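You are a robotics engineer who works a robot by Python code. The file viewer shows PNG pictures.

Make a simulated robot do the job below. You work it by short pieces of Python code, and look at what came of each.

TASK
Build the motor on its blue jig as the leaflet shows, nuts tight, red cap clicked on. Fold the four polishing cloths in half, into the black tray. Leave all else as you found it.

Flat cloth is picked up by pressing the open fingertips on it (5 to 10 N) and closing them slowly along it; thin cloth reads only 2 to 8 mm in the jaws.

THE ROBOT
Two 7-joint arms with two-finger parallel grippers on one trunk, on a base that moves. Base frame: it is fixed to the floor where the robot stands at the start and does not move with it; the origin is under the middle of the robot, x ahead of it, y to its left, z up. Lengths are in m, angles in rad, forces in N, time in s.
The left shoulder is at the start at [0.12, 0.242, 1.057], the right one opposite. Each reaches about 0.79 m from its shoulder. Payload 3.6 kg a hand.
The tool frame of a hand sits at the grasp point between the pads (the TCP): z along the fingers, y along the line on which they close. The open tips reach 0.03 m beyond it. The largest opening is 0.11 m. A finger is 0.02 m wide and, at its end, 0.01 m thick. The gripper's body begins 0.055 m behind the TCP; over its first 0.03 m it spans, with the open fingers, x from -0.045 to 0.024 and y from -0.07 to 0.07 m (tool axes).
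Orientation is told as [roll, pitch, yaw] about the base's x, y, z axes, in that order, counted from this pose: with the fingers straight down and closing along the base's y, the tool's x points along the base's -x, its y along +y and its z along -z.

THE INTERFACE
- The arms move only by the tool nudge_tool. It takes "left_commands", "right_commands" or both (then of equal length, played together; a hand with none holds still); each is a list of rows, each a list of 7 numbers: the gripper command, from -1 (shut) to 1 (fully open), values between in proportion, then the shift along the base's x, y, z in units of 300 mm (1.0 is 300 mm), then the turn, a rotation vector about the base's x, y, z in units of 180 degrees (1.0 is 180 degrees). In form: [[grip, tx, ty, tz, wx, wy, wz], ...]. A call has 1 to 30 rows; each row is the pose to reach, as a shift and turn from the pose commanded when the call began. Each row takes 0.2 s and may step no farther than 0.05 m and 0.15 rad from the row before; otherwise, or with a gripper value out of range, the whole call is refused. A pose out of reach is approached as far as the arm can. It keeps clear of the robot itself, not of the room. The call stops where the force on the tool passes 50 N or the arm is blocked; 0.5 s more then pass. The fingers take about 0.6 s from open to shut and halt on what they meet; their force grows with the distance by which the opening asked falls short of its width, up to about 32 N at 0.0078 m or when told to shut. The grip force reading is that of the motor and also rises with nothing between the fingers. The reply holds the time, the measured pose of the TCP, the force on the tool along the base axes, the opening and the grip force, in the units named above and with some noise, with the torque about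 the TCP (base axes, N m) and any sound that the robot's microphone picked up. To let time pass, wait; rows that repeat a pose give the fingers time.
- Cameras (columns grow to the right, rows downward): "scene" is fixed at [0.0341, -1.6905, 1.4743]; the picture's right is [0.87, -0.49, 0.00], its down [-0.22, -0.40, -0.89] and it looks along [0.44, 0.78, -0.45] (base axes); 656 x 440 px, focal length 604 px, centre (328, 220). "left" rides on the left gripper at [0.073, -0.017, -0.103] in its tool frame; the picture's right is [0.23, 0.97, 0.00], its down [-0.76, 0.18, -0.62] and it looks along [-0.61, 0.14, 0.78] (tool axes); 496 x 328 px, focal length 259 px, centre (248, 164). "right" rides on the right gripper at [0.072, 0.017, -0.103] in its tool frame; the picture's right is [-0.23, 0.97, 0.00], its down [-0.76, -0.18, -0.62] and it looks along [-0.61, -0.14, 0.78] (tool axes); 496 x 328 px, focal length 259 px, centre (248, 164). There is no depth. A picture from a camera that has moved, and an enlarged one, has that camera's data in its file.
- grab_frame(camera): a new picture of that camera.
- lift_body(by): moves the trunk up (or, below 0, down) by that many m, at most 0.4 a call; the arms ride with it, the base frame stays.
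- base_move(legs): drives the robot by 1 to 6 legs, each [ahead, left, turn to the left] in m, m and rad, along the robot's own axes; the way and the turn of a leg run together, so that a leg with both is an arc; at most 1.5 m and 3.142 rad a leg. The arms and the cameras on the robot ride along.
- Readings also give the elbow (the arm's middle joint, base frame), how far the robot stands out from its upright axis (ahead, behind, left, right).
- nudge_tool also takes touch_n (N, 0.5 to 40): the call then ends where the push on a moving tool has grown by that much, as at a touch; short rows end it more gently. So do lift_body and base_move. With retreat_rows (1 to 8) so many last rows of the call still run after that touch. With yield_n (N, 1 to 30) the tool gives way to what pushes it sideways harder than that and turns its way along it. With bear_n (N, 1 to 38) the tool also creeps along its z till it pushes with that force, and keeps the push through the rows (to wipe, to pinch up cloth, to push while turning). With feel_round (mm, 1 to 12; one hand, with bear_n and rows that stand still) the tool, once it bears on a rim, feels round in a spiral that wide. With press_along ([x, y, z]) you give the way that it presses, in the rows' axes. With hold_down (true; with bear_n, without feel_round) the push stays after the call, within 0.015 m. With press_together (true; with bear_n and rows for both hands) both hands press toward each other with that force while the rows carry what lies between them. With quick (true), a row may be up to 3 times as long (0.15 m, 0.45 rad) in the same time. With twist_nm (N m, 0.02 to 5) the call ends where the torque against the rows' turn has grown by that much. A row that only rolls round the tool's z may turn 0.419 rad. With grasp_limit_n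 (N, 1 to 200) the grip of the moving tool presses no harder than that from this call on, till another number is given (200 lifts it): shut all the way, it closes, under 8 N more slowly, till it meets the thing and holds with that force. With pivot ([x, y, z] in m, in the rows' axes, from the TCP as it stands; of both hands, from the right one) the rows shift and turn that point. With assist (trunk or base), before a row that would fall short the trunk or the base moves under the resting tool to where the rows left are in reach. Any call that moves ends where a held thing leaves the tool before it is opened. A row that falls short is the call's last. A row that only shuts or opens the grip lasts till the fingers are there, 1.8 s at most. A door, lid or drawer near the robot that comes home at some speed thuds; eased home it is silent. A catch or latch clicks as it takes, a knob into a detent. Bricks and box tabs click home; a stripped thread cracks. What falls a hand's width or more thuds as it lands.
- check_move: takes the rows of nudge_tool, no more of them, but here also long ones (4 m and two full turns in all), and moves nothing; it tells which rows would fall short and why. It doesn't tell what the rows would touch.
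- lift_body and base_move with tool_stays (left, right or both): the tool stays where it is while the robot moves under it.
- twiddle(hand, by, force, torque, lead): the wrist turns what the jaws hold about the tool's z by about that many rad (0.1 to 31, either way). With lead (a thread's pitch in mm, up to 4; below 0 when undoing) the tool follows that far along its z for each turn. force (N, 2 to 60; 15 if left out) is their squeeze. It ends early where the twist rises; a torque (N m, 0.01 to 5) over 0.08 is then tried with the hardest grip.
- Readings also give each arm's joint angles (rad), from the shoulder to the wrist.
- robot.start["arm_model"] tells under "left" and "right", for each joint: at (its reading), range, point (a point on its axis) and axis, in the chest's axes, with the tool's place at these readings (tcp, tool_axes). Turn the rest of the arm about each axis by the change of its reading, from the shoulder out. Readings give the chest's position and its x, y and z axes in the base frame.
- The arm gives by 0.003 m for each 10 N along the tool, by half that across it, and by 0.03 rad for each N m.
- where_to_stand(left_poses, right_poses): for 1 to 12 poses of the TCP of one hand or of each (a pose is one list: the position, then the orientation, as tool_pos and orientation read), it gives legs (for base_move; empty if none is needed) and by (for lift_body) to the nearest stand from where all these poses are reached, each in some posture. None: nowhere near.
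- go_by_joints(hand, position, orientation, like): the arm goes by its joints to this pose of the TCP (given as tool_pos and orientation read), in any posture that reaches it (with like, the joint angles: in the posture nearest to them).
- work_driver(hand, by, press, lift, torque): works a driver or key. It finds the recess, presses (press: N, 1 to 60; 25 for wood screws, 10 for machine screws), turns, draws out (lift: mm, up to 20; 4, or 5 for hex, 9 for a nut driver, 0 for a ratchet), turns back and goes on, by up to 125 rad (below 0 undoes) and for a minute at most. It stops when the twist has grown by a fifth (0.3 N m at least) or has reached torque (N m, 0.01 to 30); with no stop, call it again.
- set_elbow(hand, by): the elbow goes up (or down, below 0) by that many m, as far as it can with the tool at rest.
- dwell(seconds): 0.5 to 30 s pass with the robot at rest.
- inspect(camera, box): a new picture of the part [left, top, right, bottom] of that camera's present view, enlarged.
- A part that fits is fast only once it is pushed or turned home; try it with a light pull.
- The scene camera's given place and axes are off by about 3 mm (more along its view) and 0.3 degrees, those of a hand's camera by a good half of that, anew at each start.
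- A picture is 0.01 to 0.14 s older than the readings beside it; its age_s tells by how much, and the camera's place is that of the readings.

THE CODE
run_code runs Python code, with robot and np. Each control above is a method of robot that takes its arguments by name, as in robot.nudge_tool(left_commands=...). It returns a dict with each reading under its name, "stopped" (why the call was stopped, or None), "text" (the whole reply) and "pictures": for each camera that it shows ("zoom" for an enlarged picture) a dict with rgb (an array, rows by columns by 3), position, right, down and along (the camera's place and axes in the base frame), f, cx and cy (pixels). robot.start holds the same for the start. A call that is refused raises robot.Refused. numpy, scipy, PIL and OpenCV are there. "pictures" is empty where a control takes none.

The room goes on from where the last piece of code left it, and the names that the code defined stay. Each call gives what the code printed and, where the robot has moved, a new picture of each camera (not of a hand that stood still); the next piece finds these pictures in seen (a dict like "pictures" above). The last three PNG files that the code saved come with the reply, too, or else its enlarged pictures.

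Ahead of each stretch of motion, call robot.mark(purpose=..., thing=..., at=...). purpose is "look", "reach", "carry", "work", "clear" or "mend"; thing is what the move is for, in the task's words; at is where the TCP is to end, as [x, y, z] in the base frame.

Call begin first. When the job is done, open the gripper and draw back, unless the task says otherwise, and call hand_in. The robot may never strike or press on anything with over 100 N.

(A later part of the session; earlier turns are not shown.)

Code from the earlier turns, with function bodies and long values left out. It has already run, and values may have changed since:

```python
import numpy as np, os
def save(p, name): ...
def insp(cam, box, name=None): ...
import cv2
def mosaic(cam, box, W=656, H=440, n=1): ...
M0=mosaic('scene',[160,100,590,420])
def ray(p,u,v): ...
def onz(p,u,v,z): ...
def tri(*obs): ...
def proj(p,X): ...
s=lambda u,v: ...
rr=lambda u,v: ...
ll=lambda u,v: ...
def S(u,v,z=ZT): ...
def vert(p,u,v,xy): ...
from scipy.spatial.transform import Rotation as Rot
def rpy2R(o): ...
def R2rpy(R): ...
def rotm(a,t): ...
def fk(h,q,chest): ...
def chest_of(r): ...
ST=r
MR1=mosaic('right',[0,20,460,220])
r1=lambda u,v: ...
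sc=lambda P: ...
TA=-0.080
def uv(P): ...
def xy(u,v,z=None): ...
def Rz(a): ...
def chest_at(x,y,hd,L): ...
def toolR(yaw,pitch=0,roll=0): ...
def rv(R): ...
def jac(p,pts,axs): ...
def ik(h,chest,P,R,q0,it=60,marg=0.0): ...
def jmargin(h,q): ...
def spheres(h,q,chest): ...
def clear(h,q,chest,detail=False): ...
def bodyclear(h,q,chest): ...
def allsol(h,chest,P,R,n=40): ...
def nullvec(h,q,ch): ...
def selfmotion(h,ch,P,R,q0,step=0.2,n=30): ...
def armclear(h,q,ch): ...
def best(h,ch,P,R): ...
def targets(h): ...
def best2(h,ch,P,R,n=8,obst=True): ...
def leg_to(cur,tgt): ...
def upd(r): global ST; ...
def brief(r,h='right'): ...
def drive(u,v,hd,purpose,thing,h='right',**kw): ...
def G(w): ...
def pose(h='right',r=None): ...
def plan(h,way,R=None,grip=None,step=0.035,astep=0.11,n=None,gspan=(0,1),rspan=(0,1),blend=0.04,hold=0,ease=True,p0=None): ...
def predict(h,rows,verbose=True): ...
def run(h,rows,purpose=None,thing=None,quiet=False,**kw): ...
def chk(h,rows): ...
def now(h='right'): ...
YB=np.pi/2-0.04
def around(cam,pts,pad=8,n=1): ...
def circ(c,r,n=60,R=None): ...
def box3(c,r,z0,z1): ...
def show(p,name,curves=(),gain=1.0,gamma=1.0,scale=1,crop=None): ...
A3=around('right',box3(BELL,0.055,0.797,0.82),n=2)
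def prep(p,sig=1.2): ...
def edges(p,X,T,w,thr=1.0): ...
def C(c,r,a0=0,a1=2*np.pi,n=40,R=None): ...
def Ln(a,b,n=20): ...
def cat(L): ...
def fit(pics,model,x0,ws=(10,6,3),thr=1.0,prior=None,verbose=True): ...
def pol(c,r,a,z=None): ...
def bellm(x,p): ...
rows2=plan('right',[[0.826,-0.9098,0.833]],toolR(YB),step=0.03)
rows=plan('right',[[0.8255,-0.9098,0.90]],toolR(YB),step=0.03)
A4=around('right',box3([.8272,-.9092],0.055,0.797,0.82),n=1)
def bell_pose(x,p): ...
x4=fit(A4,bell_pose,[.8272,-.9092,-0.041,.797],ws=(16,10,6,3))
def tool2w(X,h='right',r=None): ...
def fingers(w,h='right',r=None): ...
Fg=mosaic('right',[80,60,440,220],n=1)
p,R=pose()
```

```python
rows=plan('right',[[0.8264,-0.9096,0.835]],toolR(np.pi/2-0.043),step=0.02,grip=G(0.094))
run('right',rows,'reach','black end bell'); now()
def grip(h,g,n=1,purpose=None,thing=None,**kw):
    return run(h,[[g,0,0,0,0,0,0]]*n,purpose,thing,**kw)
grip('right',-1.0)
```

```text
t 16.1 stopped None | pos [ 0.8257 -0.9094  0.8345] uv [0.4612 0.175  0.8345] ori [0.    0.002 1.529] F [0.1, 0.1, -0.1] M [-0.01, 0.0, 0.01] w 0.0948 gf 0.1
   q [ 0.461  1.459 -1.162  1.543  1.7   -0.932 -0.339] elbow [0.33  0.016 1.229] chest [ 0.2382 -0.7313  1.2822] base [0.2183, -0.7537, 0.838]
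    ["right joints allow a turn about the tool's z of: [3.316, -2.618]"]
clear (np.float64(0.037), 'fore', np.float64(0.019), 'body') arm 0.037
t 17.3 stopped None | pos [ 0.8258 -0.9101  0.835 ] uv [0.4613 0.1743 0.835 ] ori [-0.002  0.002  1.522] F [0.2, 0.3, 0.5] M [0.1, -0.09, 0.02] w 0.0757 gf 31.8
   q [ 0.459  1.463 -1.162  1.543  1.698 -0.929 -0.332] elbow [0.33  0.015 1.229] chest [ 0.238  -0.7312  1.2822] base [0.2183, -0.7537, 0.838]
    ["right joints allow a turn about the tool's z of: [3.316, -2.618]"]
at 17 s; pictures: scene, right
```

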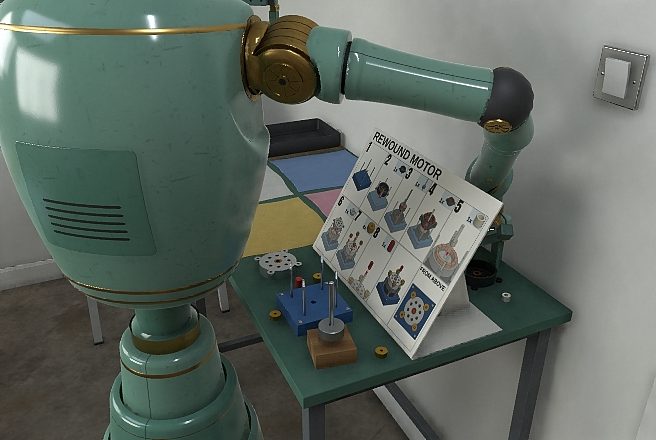

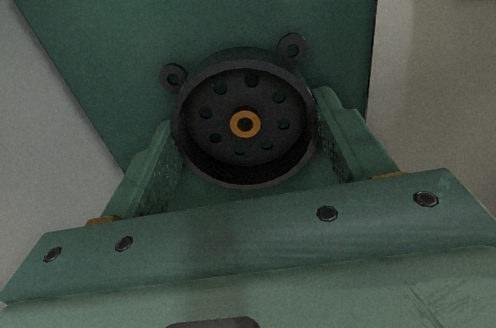

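```python
rows=plan('right',[[0.8258,-0.9101,1.13]],None,step=0.04)
run('right',rows,'carry','black end bell'); now()
def simpath(h,q,ch,way):
    out=[]
    for P,yaw in way:
        p,R,_,_=fk(h,q,ch); y0=R2rpy(R)[2]; y0+=round((yaw-y0)/(2*np.pi))*2*np.pi
        n=int(max(np.linalg.norm(P-p)/0.03,abs(yaw-y0)/0.1))+1; okk=True
        for f in np.arange(1,n+1)/n:
            q,ok=ik(h,ch,p+(P-p)*f,toolR(y0+(yaw-y0)*f),q,it=15); okk&=ok
        out.append((q.copy(),okk))
    return out
for bu,bv,hd in ((-0.39,0.35,0.45),(-0.43,0.36,0.7),(-0.47,0.30,0.9),(-0.42,0.40,0.5)):
    b=xy(bu,bv); ch=chest_at(b[0],b[1],TA+hd,0.22); print(bu,bv,hd,b)
    way=[(xy(0.105,0.2,1.0),-0.08),(xy(0.105,0.2,0.86),-0.08),(xy(0.086,0.081,1.0),-0.08),(xy(0.098,0.375,0.83),-0.08),(xy(0.032,0.213,0.83),-0.08),(xy(0.073,0.232,0.93),-0.08),(xy(0.16,0.038,0.83),-0.08)]
    for q,ok in simpath('right',np.array(ST['right_joint angles']),ch,way): print('   ',q.round(2),ok,'m %.2f body %.3f'%(jmargin('right',q).min(),bodyclear('right',q,ch)),uv(fk('right',q,ch)[2][3]).round(2))
```

```text
t 19.6 stopped None | pos [ 0.8263 -0.9098  1.1299] uv [0.4618 0.1747 1.1299] ori [0.    0.002 1.527] F [0.0, 0.1, -1.0] M [-0.01, 0.0, -0.01] w 0.0757 gf 32.4
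   q [ 0.663  1.988 -0.782  1.895  2.323 -1.583 -0.194] elbow [ 0.273 -0.036  1.382] chest [ 0.2381 -0.7315  1.2827] base [0.2183, -0.7537, 0.838]
    ["right joints allow a turn about the tool's z of: [3.84, -2.967]"]
clear (np.float64(0.122), 'body', np.float64(0.018), 'body') arm 0.058
-0.39 0.35 0.45 [-0.0088 -0.667 ]
    [ 0.57  1.11 -0.58  2.06  1.93 -2.14  1.89] True m 0.46 body 0.242 [-0.04 -0.05  1.16]
    [ 0.31  0.89 -0.55  1.8   1.45 -1.84  1.55] True m 0.71 body 0.212 [-0.07 -0.02  1.08]
    [-0.08  1.82 -0.35  2.11  1.86 -1.18  1.3 ] True m 0.40 body 0.258 [-0.07 -0.1   1.34]
    [-1.15  2.57  0.56  1.64  1.75 -0.64  1.85] False m 0.00 body 0.204 [0.06 0.13 1.35]
    [-1.15  2.57  0.19  1.99  0.94 -0.44  2.4 ] False m 0.00 body 0.208 [0.06 0.12 1.34]
    [-0.99  2.56  0.18  2.05  1.64 -0.5   1.77] False m 0.00 body 0.203 [0.05 0.11 1.38]
    [-1.15  2.19  0.15  1.46  2.3  -0.43  0.54] False m 0.00 body 0.244 [0.03 0.01 1.32]
-0.43 0.36 0.7 [-0.0479 -0.6538]
    [ 0.28  1.76 -0.66  2.08  1.87 -1.29  1.51] True m 0.43 body 0.260 [-0.03 -0.02  1.32]
    [ 0.18  1.4  -0.75  1.83  1.52 -1.2   1.47] True m 0.68 body 0.257 [-0.02 -0.01  1.21]
    [ 0.24  2.11 -1.05  2.07  2.   -0.72  0.91] True m 0.45 body 0.238 [-0.06 -0.01  1.42]
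    [ 0.42  0.75 -0.63  1.62  1.37 -1.8   1.75] True m 0.89 body 0.195 [-0.03  0.12  1.06]
    [-0.22  1.25 -0.43  2.    1.28 -1.29  1.67] True m 0.52 body 0.223 [-0.05 -0.02  1.17]
    [-0.1   1.46 -0.33  2.1   1.61 -1.42  1.71] True m 0.41 body 0.253 [-0.02 -0.02  1.23]
    [-0.27  1.47 -0.47  1.36  1.88 -0.87  0.69] True m 0.88 body 0.260 [-0.03 -0.02  1.23]
-0.47 0.3 0.9 [-0.0925 -0.7104]
    [ 0.31  1.9  -0.83  2.03  1.92 -1.07  1.45] True m 0.48 body 0.254 [-0.01  0.    1.36]
    [ 0.21  1.53 -0.9   1.78  1.58 -0.98  1.48] True m 0.73 body 0.262 [0.01 0.01 1.25]
    [ 0.33  2.16 -1.24  2.04  2.07 -0.65  0.89] True m 0.40 body 0.234 [-0.05 -0.    1.43]
    [ 0.41  0.89 -0.62  1.53  1.43 -1.66  1.75] True m 0.98 body 0.214 [-0.01  0.12  1.09]
    [-0.27  1.41 -0.49  1.95  1.29 -1.05  1.78] True m 0.56 body 0.248 [-0.01  0.    1.21]
    [-0.22  1.75 -0.43  2.04  1.64 -0.99  1.7 ] True m 0.47 body 0.261 [0.02 0.03 1.32]
    [-0.15  1.59 -0.88  1.33  2.21 -0.62  0.52] True m 0.65 body 0.262 [0.   0.01 1.26]
-0.42 0.4 0.5 [-0.0347 -0.6147]
    [ 0.39  1.34 -0.47  1.99  1.9  -1.85  1.59] True m 0.53 body 0.257 [-0.07 -0.03  1.21]
    [ 0.24  1.09 -0.53  1.74  1.51 -1.61  1.37] True m 0.78 body 0.235 [-0.09 -0.    1.13]
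    [ 0.05  1.96 -0.65  1.97  2.   -0.96  0.95] True m 0.55 body 0.250 [-0.1  -0.04  1.38]
    [ 0.5   0.57 -0.66  1.53  1.31 -1.91  1.63] True m 0.95 body 0.170 [-0.07  0.14  1.04]
    [-0.01  1.04 -0.44  1.92  1.33 -1.58  1.51] True m 0.59 body 0.227 [-0.13 -0.01  1.11]
    [ 0.23  1.14 -0.43  2.01  1.67 -1.86  1.67] True m 0.50 body 0.241 [-0.09 -0.01  1.14]
    [ 0.09  1.08 -0.23  1.23  1.57 -1.46  0.71] True m 1.19 body 0.235 [-0.1  -0.01  1.13]
at 20 s; pictures: scene, right
```

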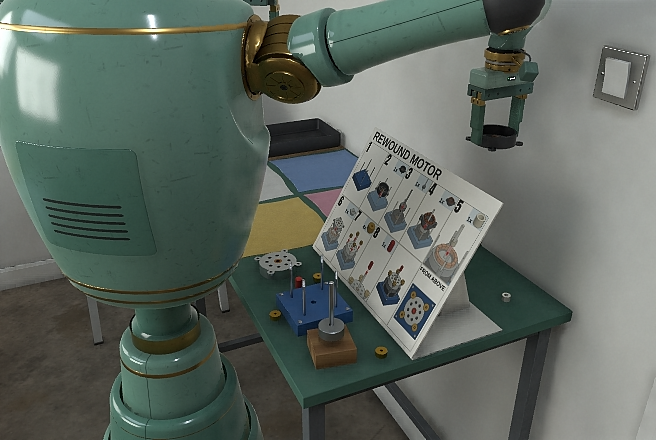

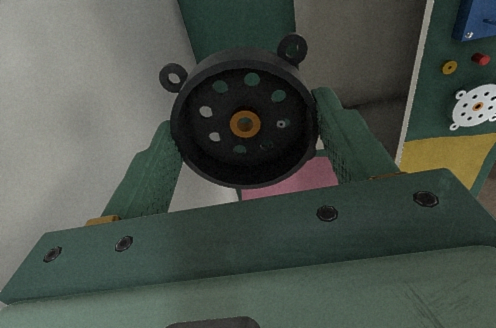

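```python
JST=(-0.43,0.36,0.7)
drive(*JST,'carry','black end bell')
JIG=np.array([0.4722,-0.8541]); YJ=-0.078
rows=plan('right',[[JIG[0],JIG[1],0.975]],toolR(YJ),astep=0.14); print(len(rows)); predict('right',rows); chk('right',rows)
```

```text
t 22.0 stopped None | pos [ 0.512  -0.9386  1.129 ] uv [0.1508 0.1208 1.129 ] ori [0.    0.002 1.307] F [0.1, 0.0, -1.2] M [0.0, 0.0, 0.0] w 0.0757 gf 32.4
   q [ 0.663  1.986 -0.782  1.895  2.323 -1.581 -0.194] elbow [-0.08  -0.044  1.382] chest [-0.0233 -0.6365  1.2825] base [-0.0467, -0.6519, 0.623]
   wanted [-0.0479 -0.6538  0.62  ]
12
pred q [ 0.3   1.69 -0.71  2.06  1.79 -1.28  1.53] True end (np.float64(0.166), 'box', np.float64(0.401), 'box') arm 0.225 worst 0.166 elbow [-0.02 -0.02  1.3 ]
check: every row is in reach
at 22 s; pictures: scene, right, left
```

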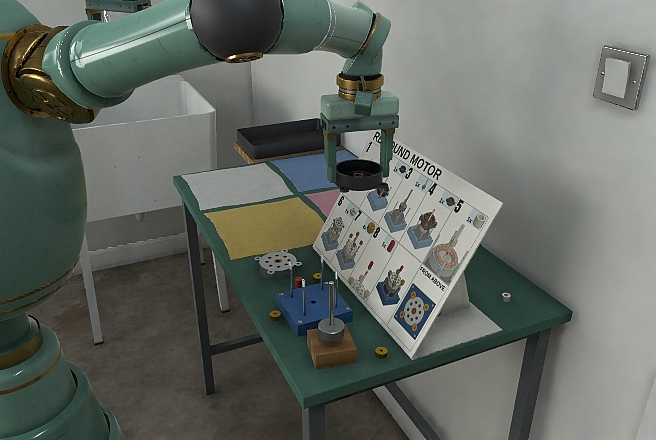

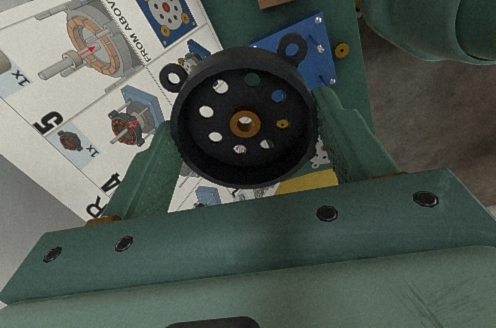

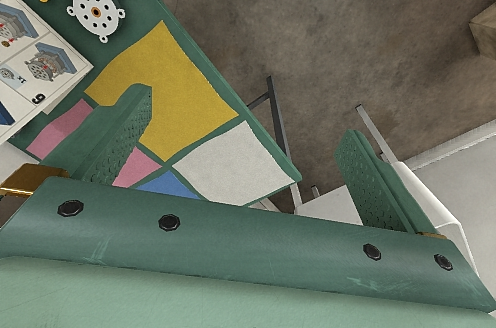

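```python
rows=plan('right',[[JIG[0],JIG[1],1.02],[JIG[0],JIG[1],0.955]],toolR(YJ),astep=0.14,rspan=(0,0.85),blend=0.06); print(len(rows))
run('right',rows,'carry','black end bell')
H5=mosaic('right',[100,0,390,200],n=1); show(H5,'a.png',gain=1.5,gamma=0.7)
S5=around('scene',box3(JIG,0.085,0.797,0.96),n=2); show(S5,'b.png',gain=1.3,gamma=0.8,scale=1)
```

```text
14
t 25.1 stopped None | pos [ 0.4708 -0.8537  0.9552] uv [0.103  0.2022 0.9552] ori [-0.002  0.005 -0.077] F [0.1, 0.0, -1.0] M [0.01, 0.0, 0.01] w 0.0757 gf 32.3
   q [ 0.225  1.648 -0.677  2.032  1.745 -1.257  1.52 ] elbow [-0.019 -0.017  1.29 ] chest [-0.0245 -0.6364  1.2818] base [-0.0467, -0.652, 0.623]
    ["right joints allow a turn about the tool's z of: [1.396, -4.538]"]
at 25 s; pictures: scene, right, a.png, b.png
```

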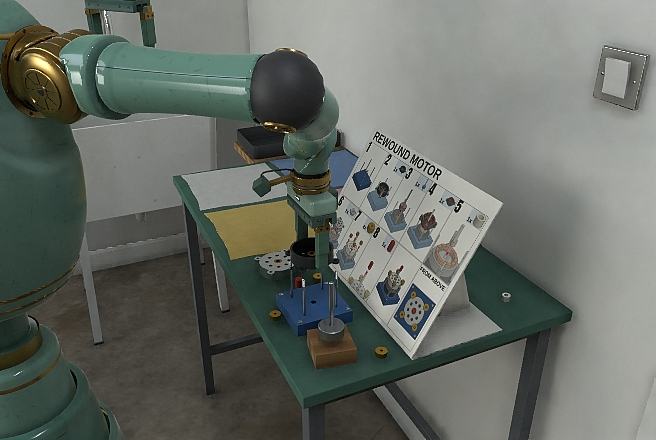

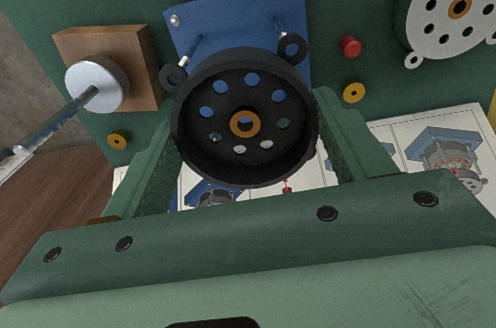

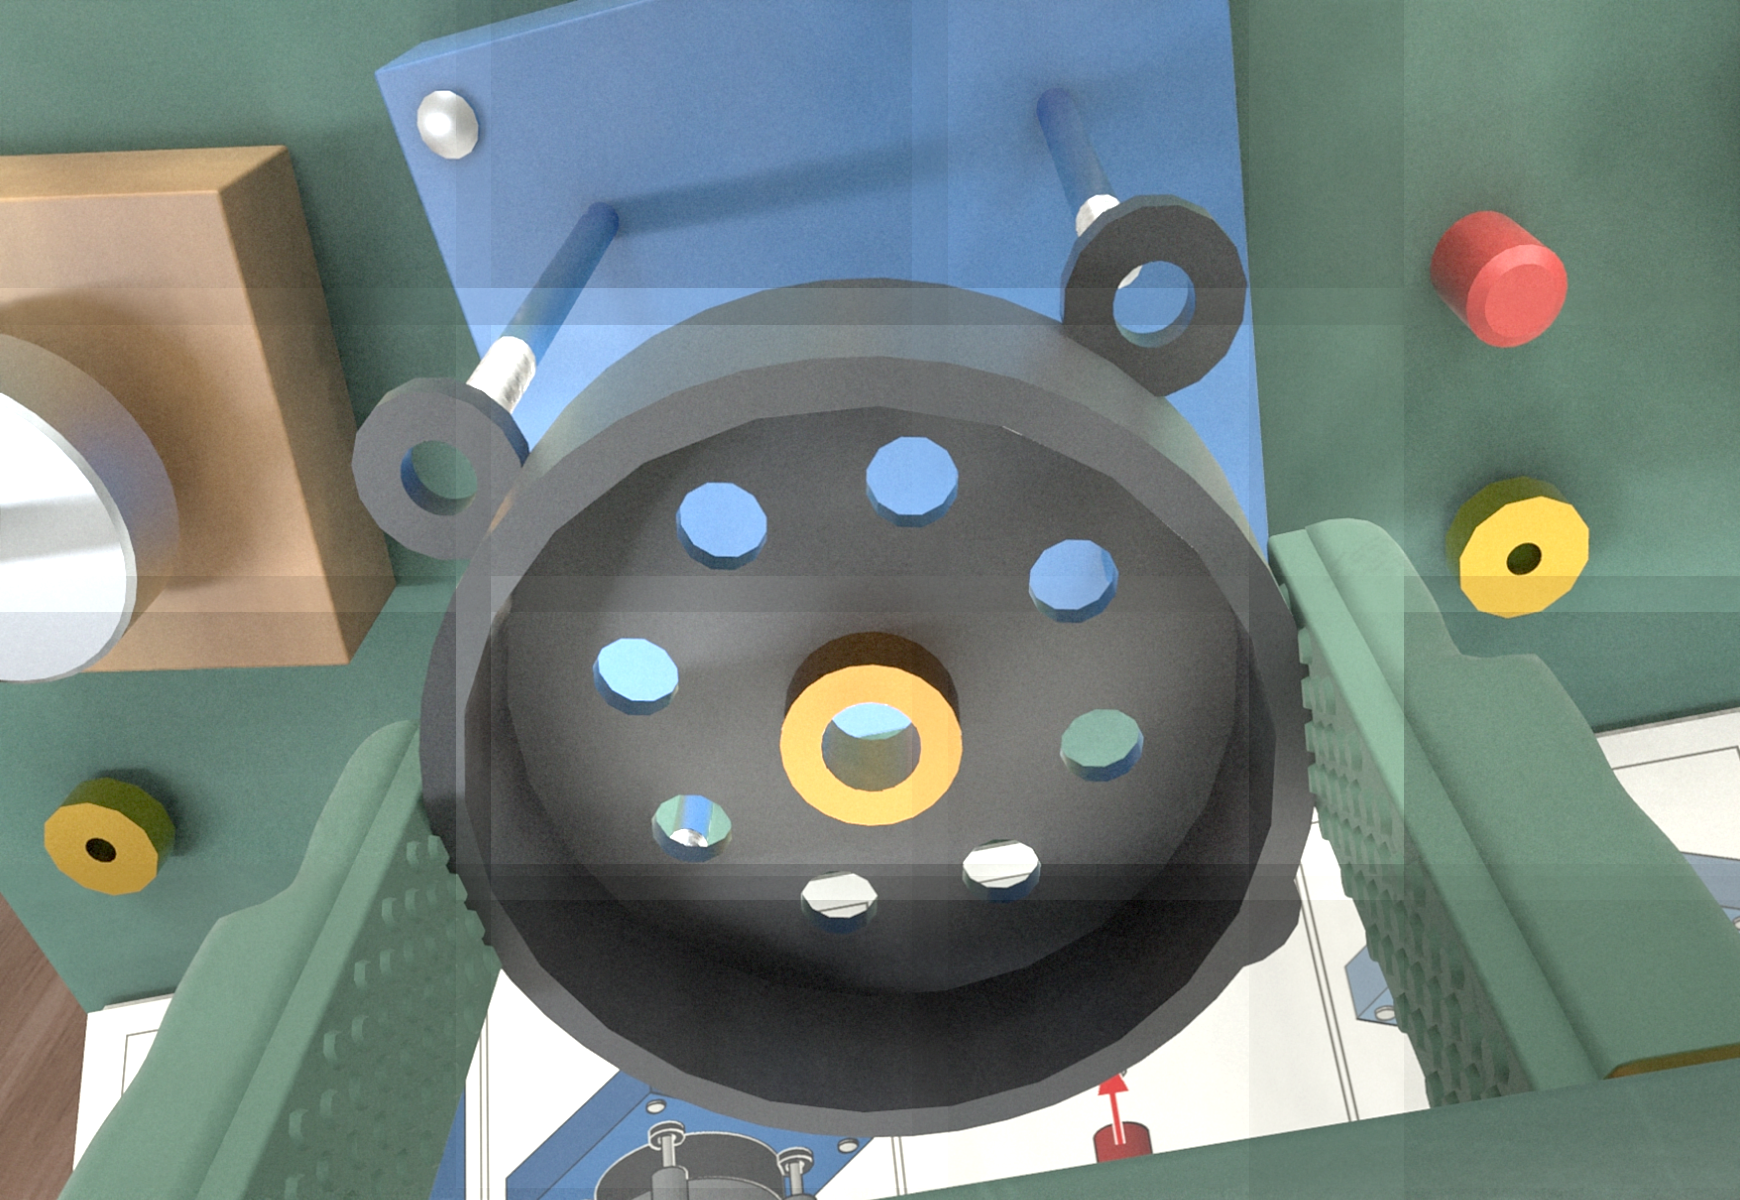

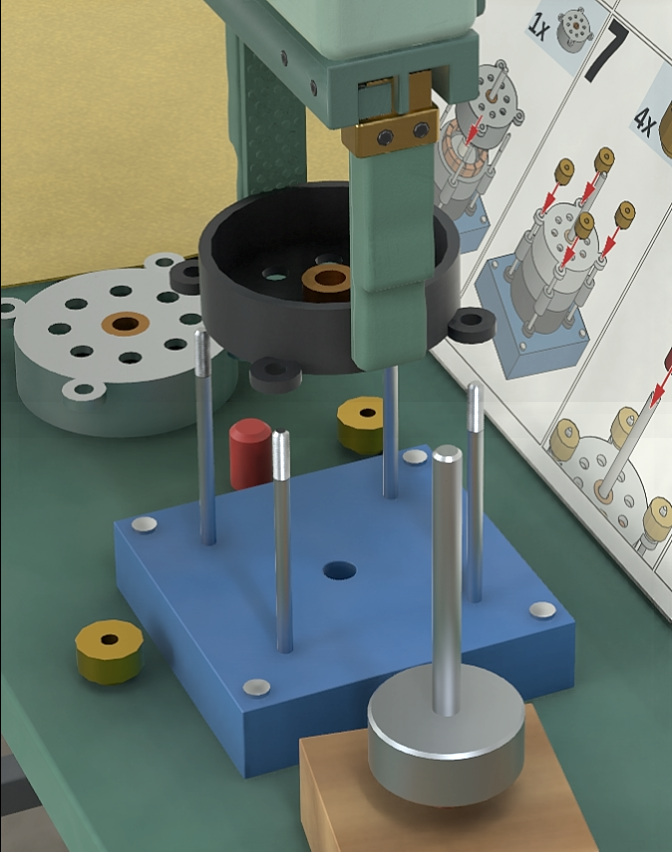

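```python
def sil(p,a,b,r,n=20,sides=(1,-1)):
    a=np.array(a,float);b=np.array(b,float); ax=(b-a)/np.linalg.norm(b-a); v=p['position']-a; v-=ax*(v@ax); D=np.linalg.norm(v); v/=D; s_=np.cross(ax,v)
    return [Ln(a+o,b+o,n) for o in [r*(sg*s_*np.sqrt(1-(r/D)**2)+v*r/D) for sg in sides]]
RE=0.0448
def jig_full(x,p):
    cx,cy,ya,z,re,hw,rs_,sc_,rsc=x; c=np.array([cx,cy,z]); L=[]
    for i in range(4):
        a=ya+np.pi/4+i*np.pi/2; e=pol(c,re,a)
        L+=sil(p,e+[0,0,0.003],e+[0,0,0.072],rs_,30)
        L.append(Ln(pol(c,hw*2**.5,a),pol(c,hw*2**.5,a+np.pi/2),25))
        L.append(C(pol(c,sc_*2**.5,a,z+0.0005),rsc,n=16))
    L.append(C(c,0.0052,n=24))
    return L
xs=fit(M0,jig_full,[0.4707,-0.856,-0.078,0.822,0.0448,0.0545,0.0025,0.047,0.004],ws=(5,3,3),prior=lambda x:np.array([(x[4]-RE)*1e5]))
xr=fit(MR1,jig_full,[0.4722,-0.8541,-0.078,0.8208,0.0448,0.0545,0.0025,0.047,0.004],ws=(5,3,3),prior=lambda x:np.array([(x[4]-RE)*1e5]))
def bell6(x,p,ears=range(4)):
    cx,cy,ya,z0,tx,ty=x; R=Rot.from_rotvec([tx,ty,0]).as_matrix()@Rz(ya); o=np.array([cx,cy,z0]); T=lambda v:o+R@np.array(v,float)
    L=[C(T([0,0,.0217]),.0391,n=100,R=R),C(T([0,0,.0099]),.0086,R=R),C(T([0,0,.0099]),.0046,R=R)]
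    for i in ears:
        a=np.pi/4+i*np.pi/2; e=T(pol([0,0,0],RE,a,0.004)); L+=[C(e,.0074,a-1.6,a+1.6,20,R=R),C(e,.0032,n=24,R=R)]
    for i in range(8): L.append(C(T(pol([0,0,0],.0232,np.pi/8+i*np.pi/4,0.003)),.004,n=16,R=R))
    return L
print(onz(H5,871,745,0.929),onz(H5,1154,303,0.923),onz(H5,438,477,0.923))
print(onz(H5,1055,108,0.822),onz(H5,601,220,0.822),onz(H5,448,124,0.823),onz(H5,376,73,0.822))
```

```text
fit [ 0.4718 -0.855  -0.0831  0.8204  0.0448  0.0553  0.0024  0.0475  0.0026] n 387 inl 347 med 0.39
fit [ 0.4746 -0.856  -0.0805  0.8183  0.0448  0.0552  0.0023  0.0474  0.0029] n 386 inl 340 med 0.33
[ 0.4691 -0.8544  0.929 ] [ 0.4399 -0.8206  0.923 ] [ 0.4354 -0.8837  0.923 ]
[ 0.4415 -0.8207  0.822 ] [ 0.4359 -0.8844  0.822 ] [ 0.4188 -0.899   0.823 ] [ 0.4106 -0.9056  0.822 ]
at 25 s; pictures: none, as the robot has not moved
```

```python
def jig4(x,p,studs=range(4),zlo=0.003,zhi=0.072,body=True):
    cx,cy,ya,z=x; c=np.array([cx,cy,z]); L=[]
    for i in range(4):
        a=ya+np.pi/4+i*np.pi/2; e=pol(c,RE,a)
        if i in studs: L+=sil(p,e+[0,0,zlo],e+[0,0,zhi],0.0024,40)
        if body:
            L.append(Ln(pol(c,.0552*2**.5,a),pol(c,.0552*2**.5,a+np.pi/2),40))
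            L.append(C(pol(c,.0475*2**.5,a,z+0.0003),.0038,n=20))
    return L
def vis(L,p,f):
    X,T=cat(L); m=f(proj(p,X)); return [(X[m],T[m])]
xbH=fit(H5,lambda x,p:bell6(x,p,(1,2)),[0.4691,-0.8544,-0.07,0.919,0,0],ws=(20,12,6,3,3))
def outside(p,polys):
    m=np.zeros(p['rgb'].shape[:2],np.uint8)
    for P in polys: cv2.fillConvexPoly(m,cv2.convexHull(proj(p,P).astype(np.int32)),1)
    p['mask']=cv2.dilate(m,np.ones((9,9),np.uint8))
_edges0=edges
def edges(p,X,T,w,thr=1.0):
    e,n,ok=_edges0(p,X,T,w,thr)
    if p.get('mask') is not None:
        a=proj(p,X).astype(int); H,W=p['mask'].shape; ok&=p['mask'][a[:,1].clip(0,H-1),a[:,0].clip(0,W-1)]==0
    return e,n,ok
def bellhull(x,ez=(0,0.004),hz=0.022):
    return [box3(x[:2],0.0392,x[3],x[3]+hz)]+[box3(pol([x[0],x[1],0],RE,x[2]+np.pi/4+i*np.pi/2),0.0076,x[3]+ez[0],x[3]+ez[1]) for i in range(4)]
def fingerhull(h='right',r=None):
    w=(r or ST)[h+'_grip_width']/2
    return [tool2w([(x,sy*y,z) for x in(-.012,.012) for y in (w,w+0.018) for z in (0.031,-0.06)],h,r) for sy in (-1,1)]+[tool2w([(x,y,z) for x in(-.045,.025) for y in (-.07,.07) for z in (-0.054,-0.085)],h,r)]
outside(H5,bellhull(xbH)+fingerhull()[:2])
xjH=fit(H5,jig4,[0.4705,-0.8552,-0.082,0.822],ws=(16,10,6,3,3))
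show(H5,'a.png',[cat(bell6(xbH,H5,(1,2)))[0],(cat(jig4(xjH,H5))[0],1)],gain=1.5,gamma=0.7)
S5['mask']=None
xjS=fit(S5,jig4,[0.4718,-0.855,-0.083,0.8204],ws=(5,3,3))
print(onz(S5,275,369,0.923),onz(S5,471,318,0.923),onz(S5,328,277,0.929))
outside(S5,fingerhull()[:1])
def bellS(x,p):
    L=bell6(list(x)+[0,0],p,(1,2,3))[:9]; c=np.array([x[0],x[1],x[3]])
    return L+sil(p,c+[0,0,0.003],c+[0,0,0.02],0.0391,10)+[C(c,0.0391,-2.9,-1.2,30)]
o=onz(S5,328,277,0.929)
xbS=fit(S5,bellS,[o[0],o[1],-0.07,0.919],ws=(6,4,3,3))
show(S5,'b.png',[cat(bellS(xbS,S5))[0],(cat(jig4(xjS,S5))[0],1)],gain=1.3,gamma=0.8,scale=2)
print('hand: jig-bell',xjH-xbH[:4],'scene',xjS-xbS)
```

```text
fit [ 0.4693 -0.8543 -0.0708  0.9194  0.0053 -0.0033] n 362 inl 225 med 0.79
fit [ 0.4705 -0.8557 -0.1016  0.8257] n 173 inl 116 med 0.54
fit [ 0.4713 -0.8559 -0.0835  0.821 ] n 451 inl 340 med 0.35
[ 0.4344 -0.8874  0.923 ] [ 0.4982 -0.8902  0.923 ] [ 0.4678 -0.8573  0.929 ]
fit [ 0.4708 -0.8527 -0.0575  0.9155] n 265 inl 210 med 0.41
hand: jig-bell [ 0.0012 -0.0014 -0.0308 -0.0937] scene [ 0.0005 -0.0032 -0.026  -0.0945]
at 25 s; pictures: a.png, b.png
```

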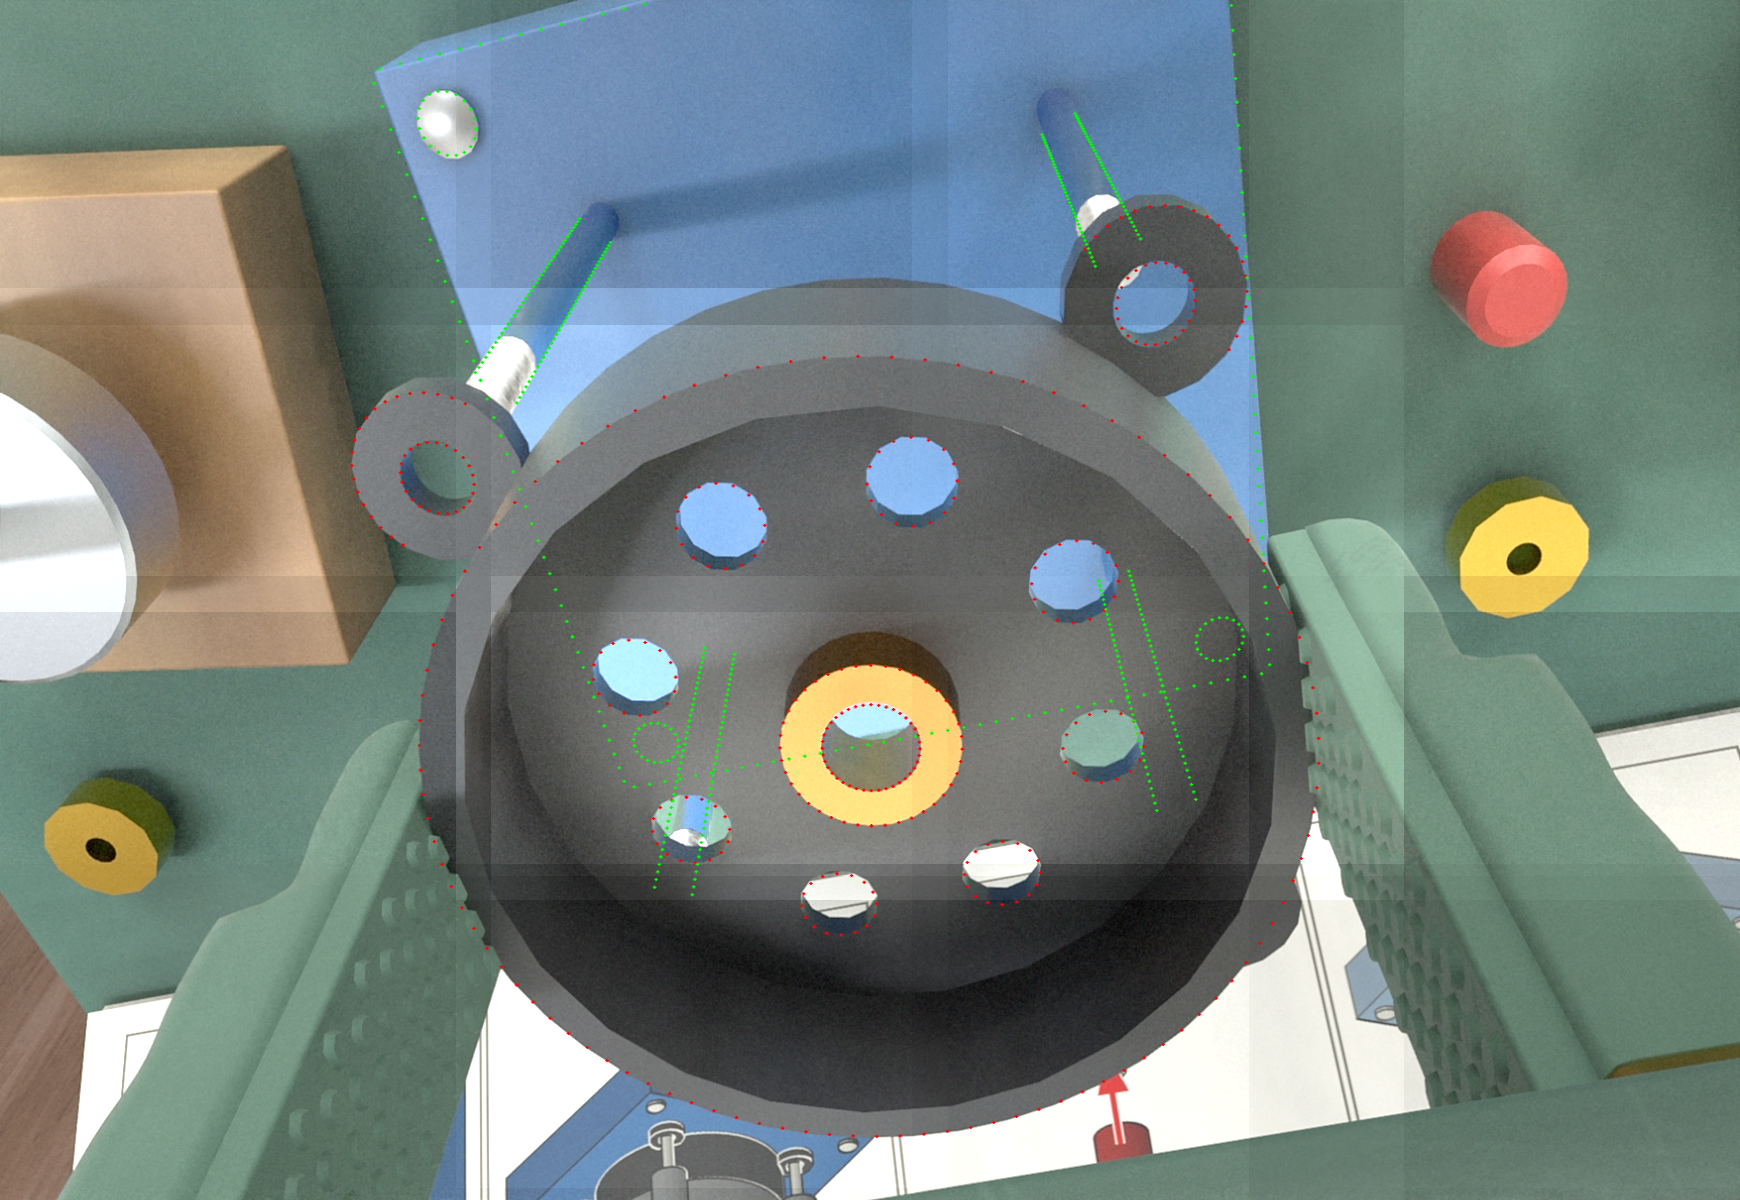

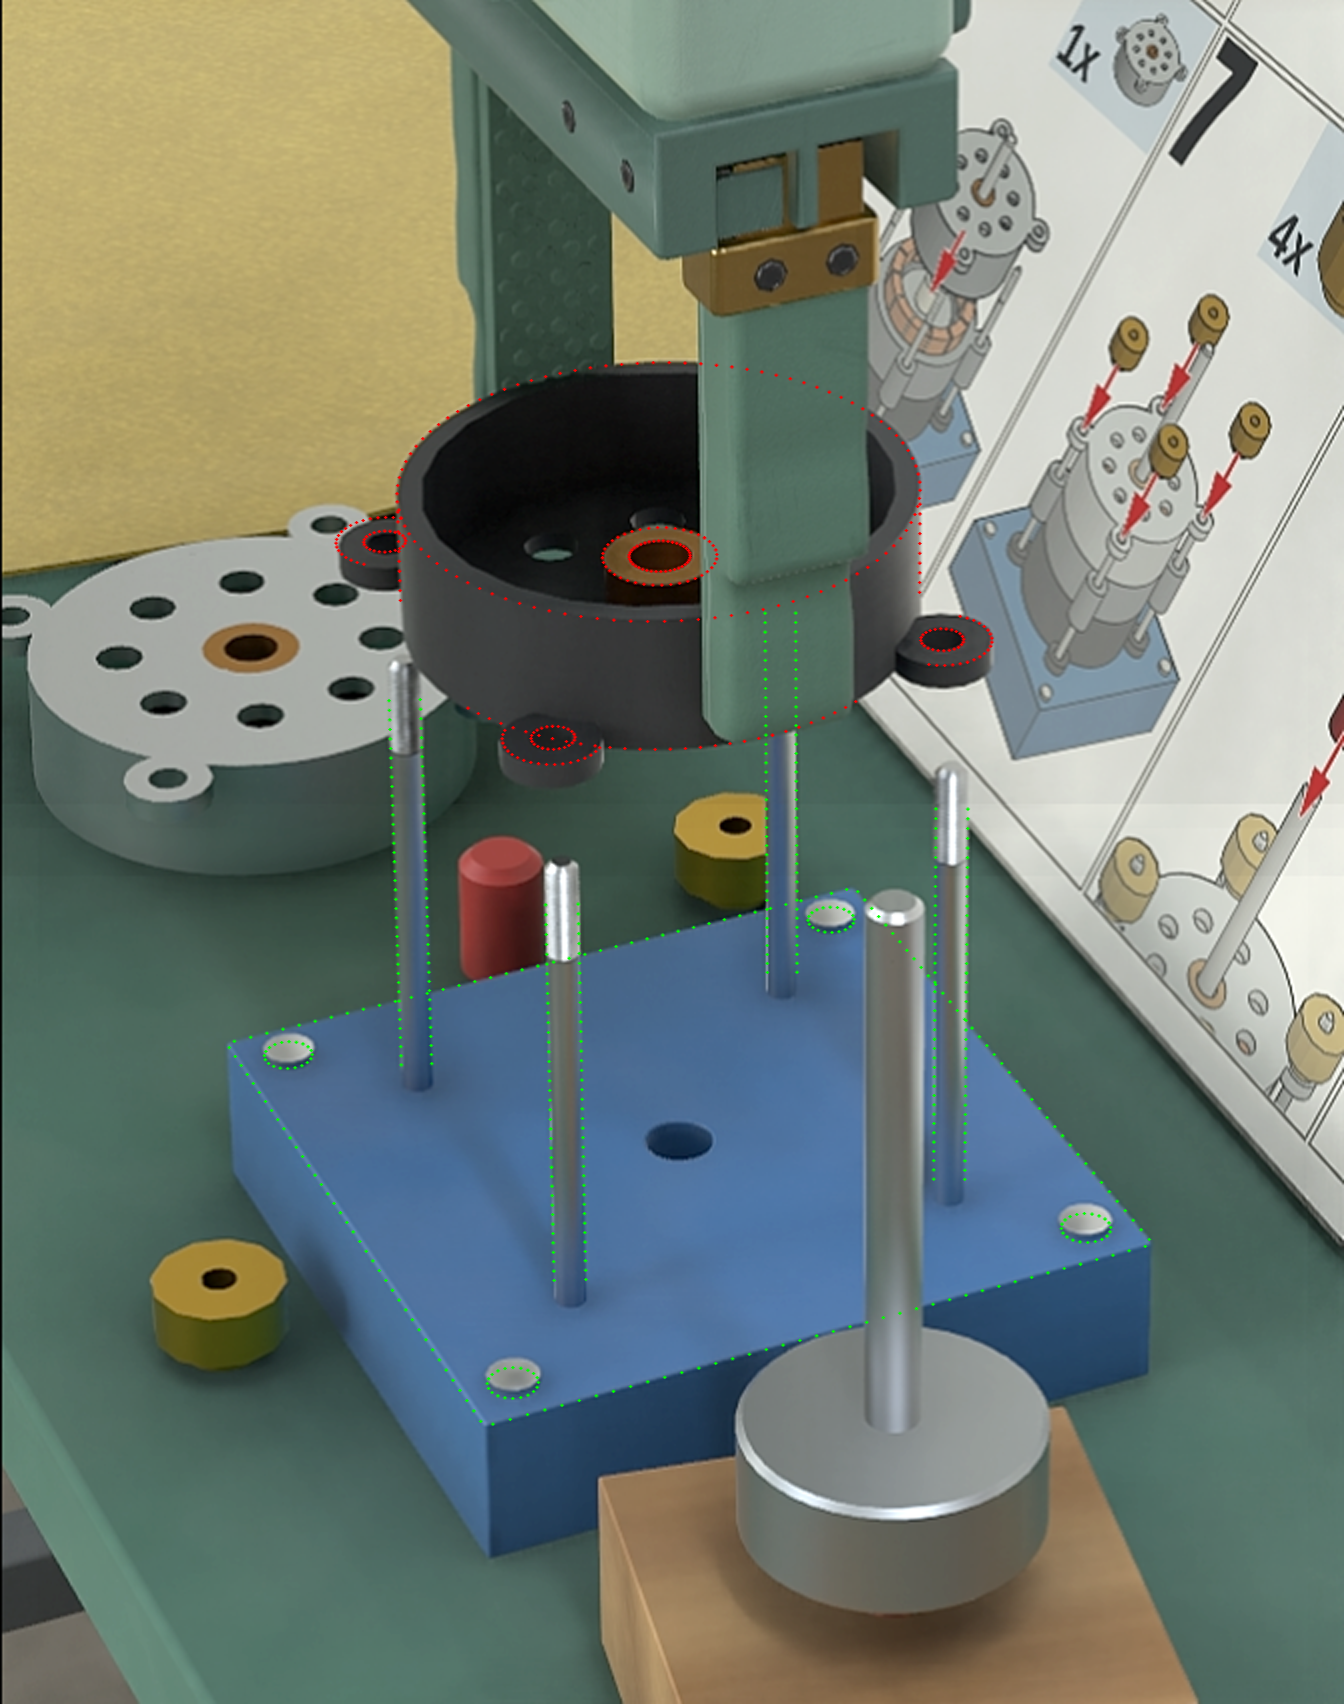

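```python
def rel(h,d,w=(0,0,0),n=None,g=None,hold=0,step=0.02,**kw):
    p,R=pose(h); return plan(h,[p+np.array(d,float)],np.array(w,float),grip=g,n=n,hold=hold,step=step,**kw)
run('right',rel('right',[0.0012,-0.0015,-0.013],[0,0,-0.028],n=3),'carry','black end bell')
def carry_x(x,r0,r1,h='right'):
    p0,R0_=pose(h,r0); p1,R1=pose(h,r1); D=R1@R0_.T
    o=p1+D@(np.array([x[0],x[1],x[3]])-p0); y=x[2]+rv(D)[2]
    return np.array([o[0],o[1],y,o[2]]+list(x[4:]))
H6=mosaic('right',[120,0,360,200],n=1)
S6=around('scene',box3(JIG,0.085,0.797,0.95),n=2)
xbH2=fit(H6,lambda x,p:bell6(x,p,(1,2)),xbH+[0.0012,-0.0015,-0.028,-0.013,0,0],ws=(20,12,6,3,3))
outside(H6,bellhull(xbH2)+fingerhull()[:2])
xjH2=fit(H6,jig4,xjH,ws=(12,8,5,3,3))
show(H6,'a.png',[cat(bell6(xbH2,H6,(1,2)))[0],(cat(jig4(xjH2,H6))[0],1)],gain=1.5,gamma=0.7)
outside(S6,fingerhull()[:1])
xbS2=fit(S6,bellS,xbS+[0.0012,-0.0015,-0.028,-0.013],ws=(6,4,3,3))
show(S6,'b.png',[],gain=1.3,gamma=0.8,scale=2,crop=(200,250,1200,1000))
print('hand: jig-bell',xjH2-xbH2[:4],'scene',xjS-xbS2)
```

```text
t 26.0 stopped None | pos [ 0.4722 -0.8548  0.9423] uv [0.1045 0.2012 0.9423] ori [-0.003  0.003 -0.103] F [0.1, -0.1, -0.9] M [0.02, 0.02, 0.0] w 0.0757 gf 31.9
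   q [ 0.213  1.614 -0.684  2.007  1.71  -1.25   1.541] elbow [-0.018 -0.016  1.279] chest [-0.0243 -0.6364  1.2818] base [-0.0467, -0.652, 0.623]
    ["right joints allow a turn about the tool's z of: [1.396, -4.538]"]
fit [ 0.4709 -0.8555 -0.0953  0.9065  0.0026 -0.0046] n 367 inl 214 med 0.86
fit [ 0.4703 -0.8551 -0.0843  0.8259] n 163 inl 128 med 0.31
fit [ 0.4724 -0.854  -0.0785  0.9025] n 259 inl 195 med 0.48
hand: jig-bell [-0.0006  0.0003  0.011  -0.0807] scene [-0.0011 -0.0019 -0.005  -0.0815]
at 26 s; pictures: scene, right, a.png, b.png
```

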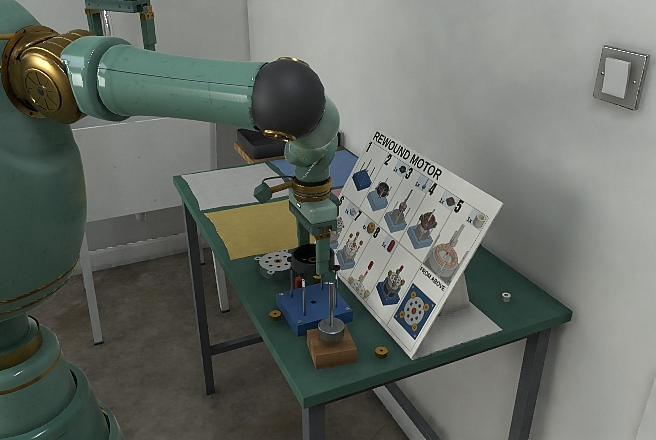

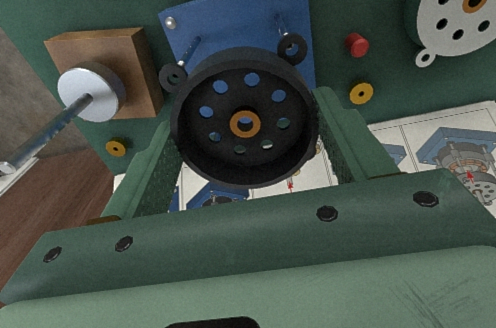

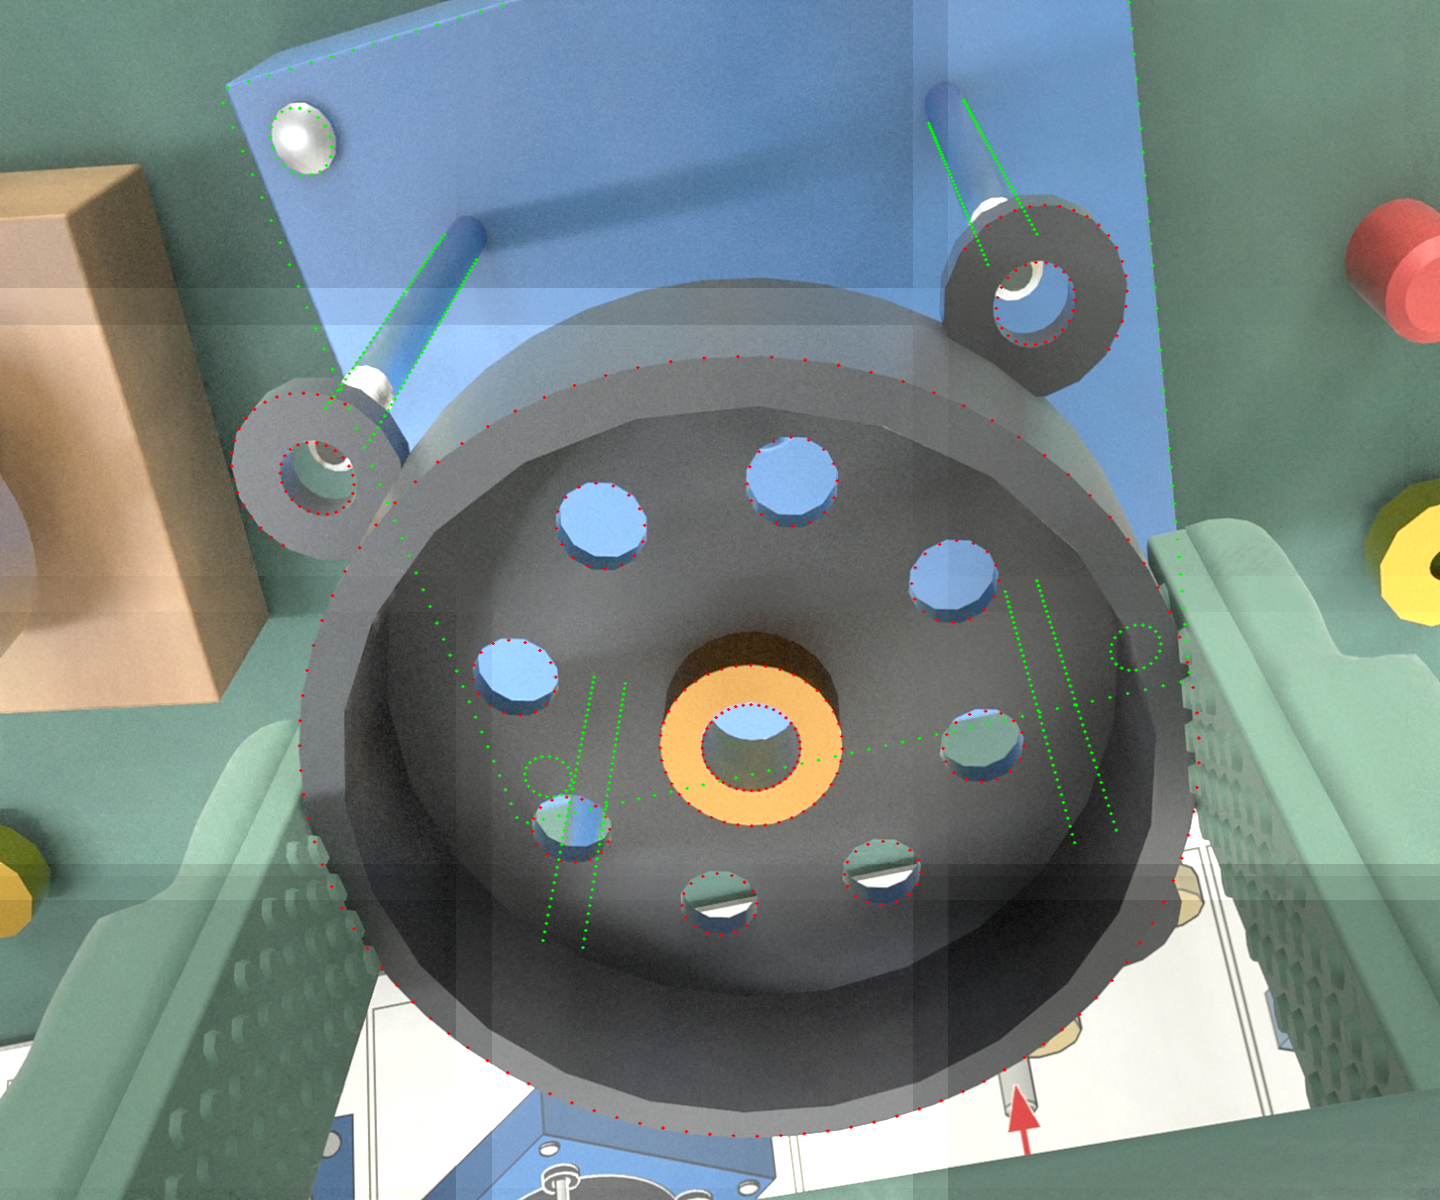

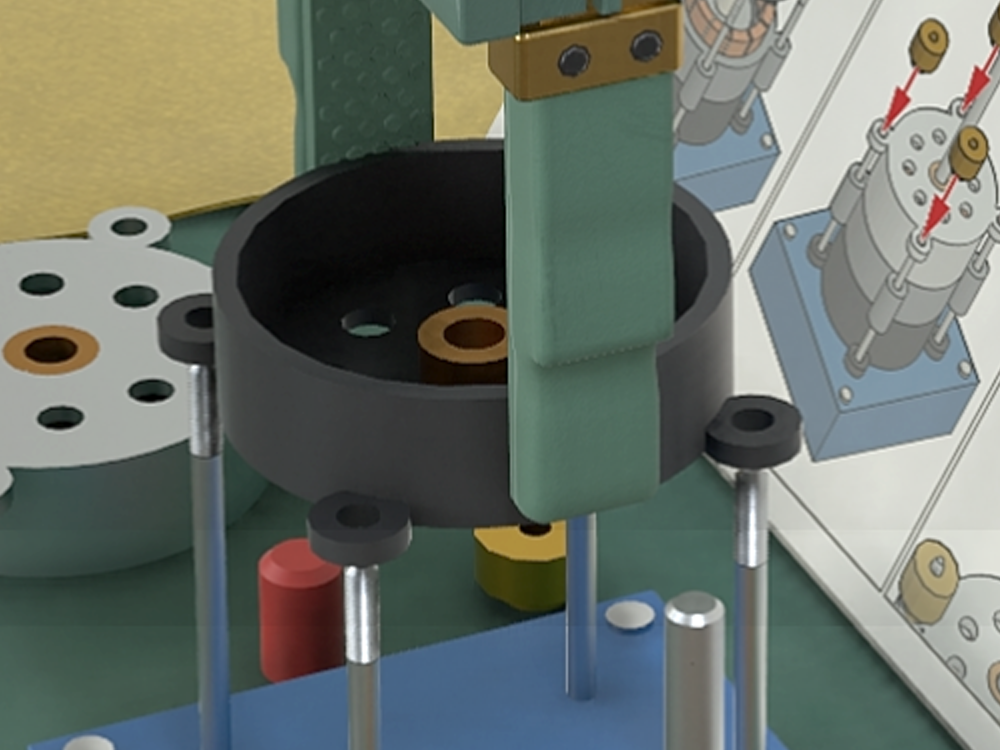

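```python
for (a,b),(c,d) in (((1017,278),(1034,303)),((331,451),(318,477))):
    print(onz(H6,a,b,0.9034)-onz(H6,c,d,0.9105))
r=run('right',rel('right',[-0.0003,0,-0.016],n=4,ease=False),'carry','black end bell',touch_n=6)
```

```text
[-0.0003 -0.0005 -0.0071]
[ 0.     -0.0005 -0.0071]
t 27.3 stopped None | pos [ 0.4721 -0.855   0.9267] uv [0.1044 0.201  0.9267] ori [-0.003  0.002 -0.101] F [-0.2, 0.1, -0.9] M [-0.01, -0.03, 0.0] w 0.0757 gf 32.5
   q [ 0.201  1.576 -0.695  1.981  1.669 -1.241  1.541] elbow [-0.017 -0.014  1.266] chest [-0.0243 -0.6364  1.2818] base [-0.0467, -0.652, 0.623]
    ["right joints allow a turn about the tool's z of: [1.396, -4.538]"]
at 27 s; pictures: scene, right
```

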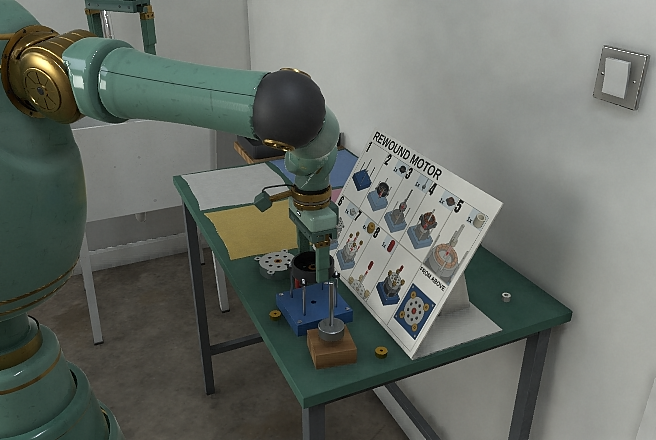

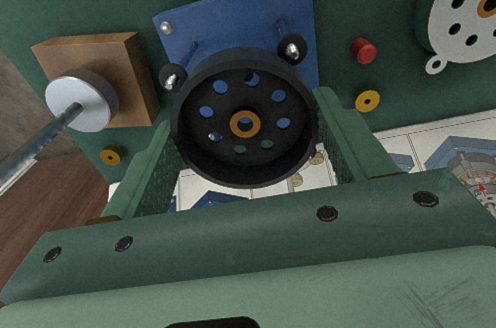

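```python
r=run('right',rel('right',[0,0,-0.069],n=14,ease=False),'carry','black end bell',touch_n=5)
```

```text
t 28.4 stopped stopped in row 3 (right hand): the force on the tool changed by as much as was asked; the commanded pose now lies on the row's line, as far along as the tool got | pos [ 0.4723 -0.8553  0.9219] uv [0.1046 0.2007 0.9219] ori [-0.004  0.002 -0.103] F [-0.2, 0.0, -1.0] M [0.02, 0.0, 0.01] w 0.0757 gf 32.0
   q [ 0.197  1.564 -0.698  1.97   1.658 -1.237  1.538] elbow [-0.017 -0.014  1.262] chest [-0.0244 -0.6365  1.2818] base [-0.0468, -0.652, 0.623]
    ["right joints allow a turn about the tool's z of: [1.396, -4.538]", "stopped in row 3 (right hand): the force on the tool changed by as much as was asked; the commanded pose now lies on the row's line, as far along as the tool got"]
at 28 s; pictures: scene, right
```

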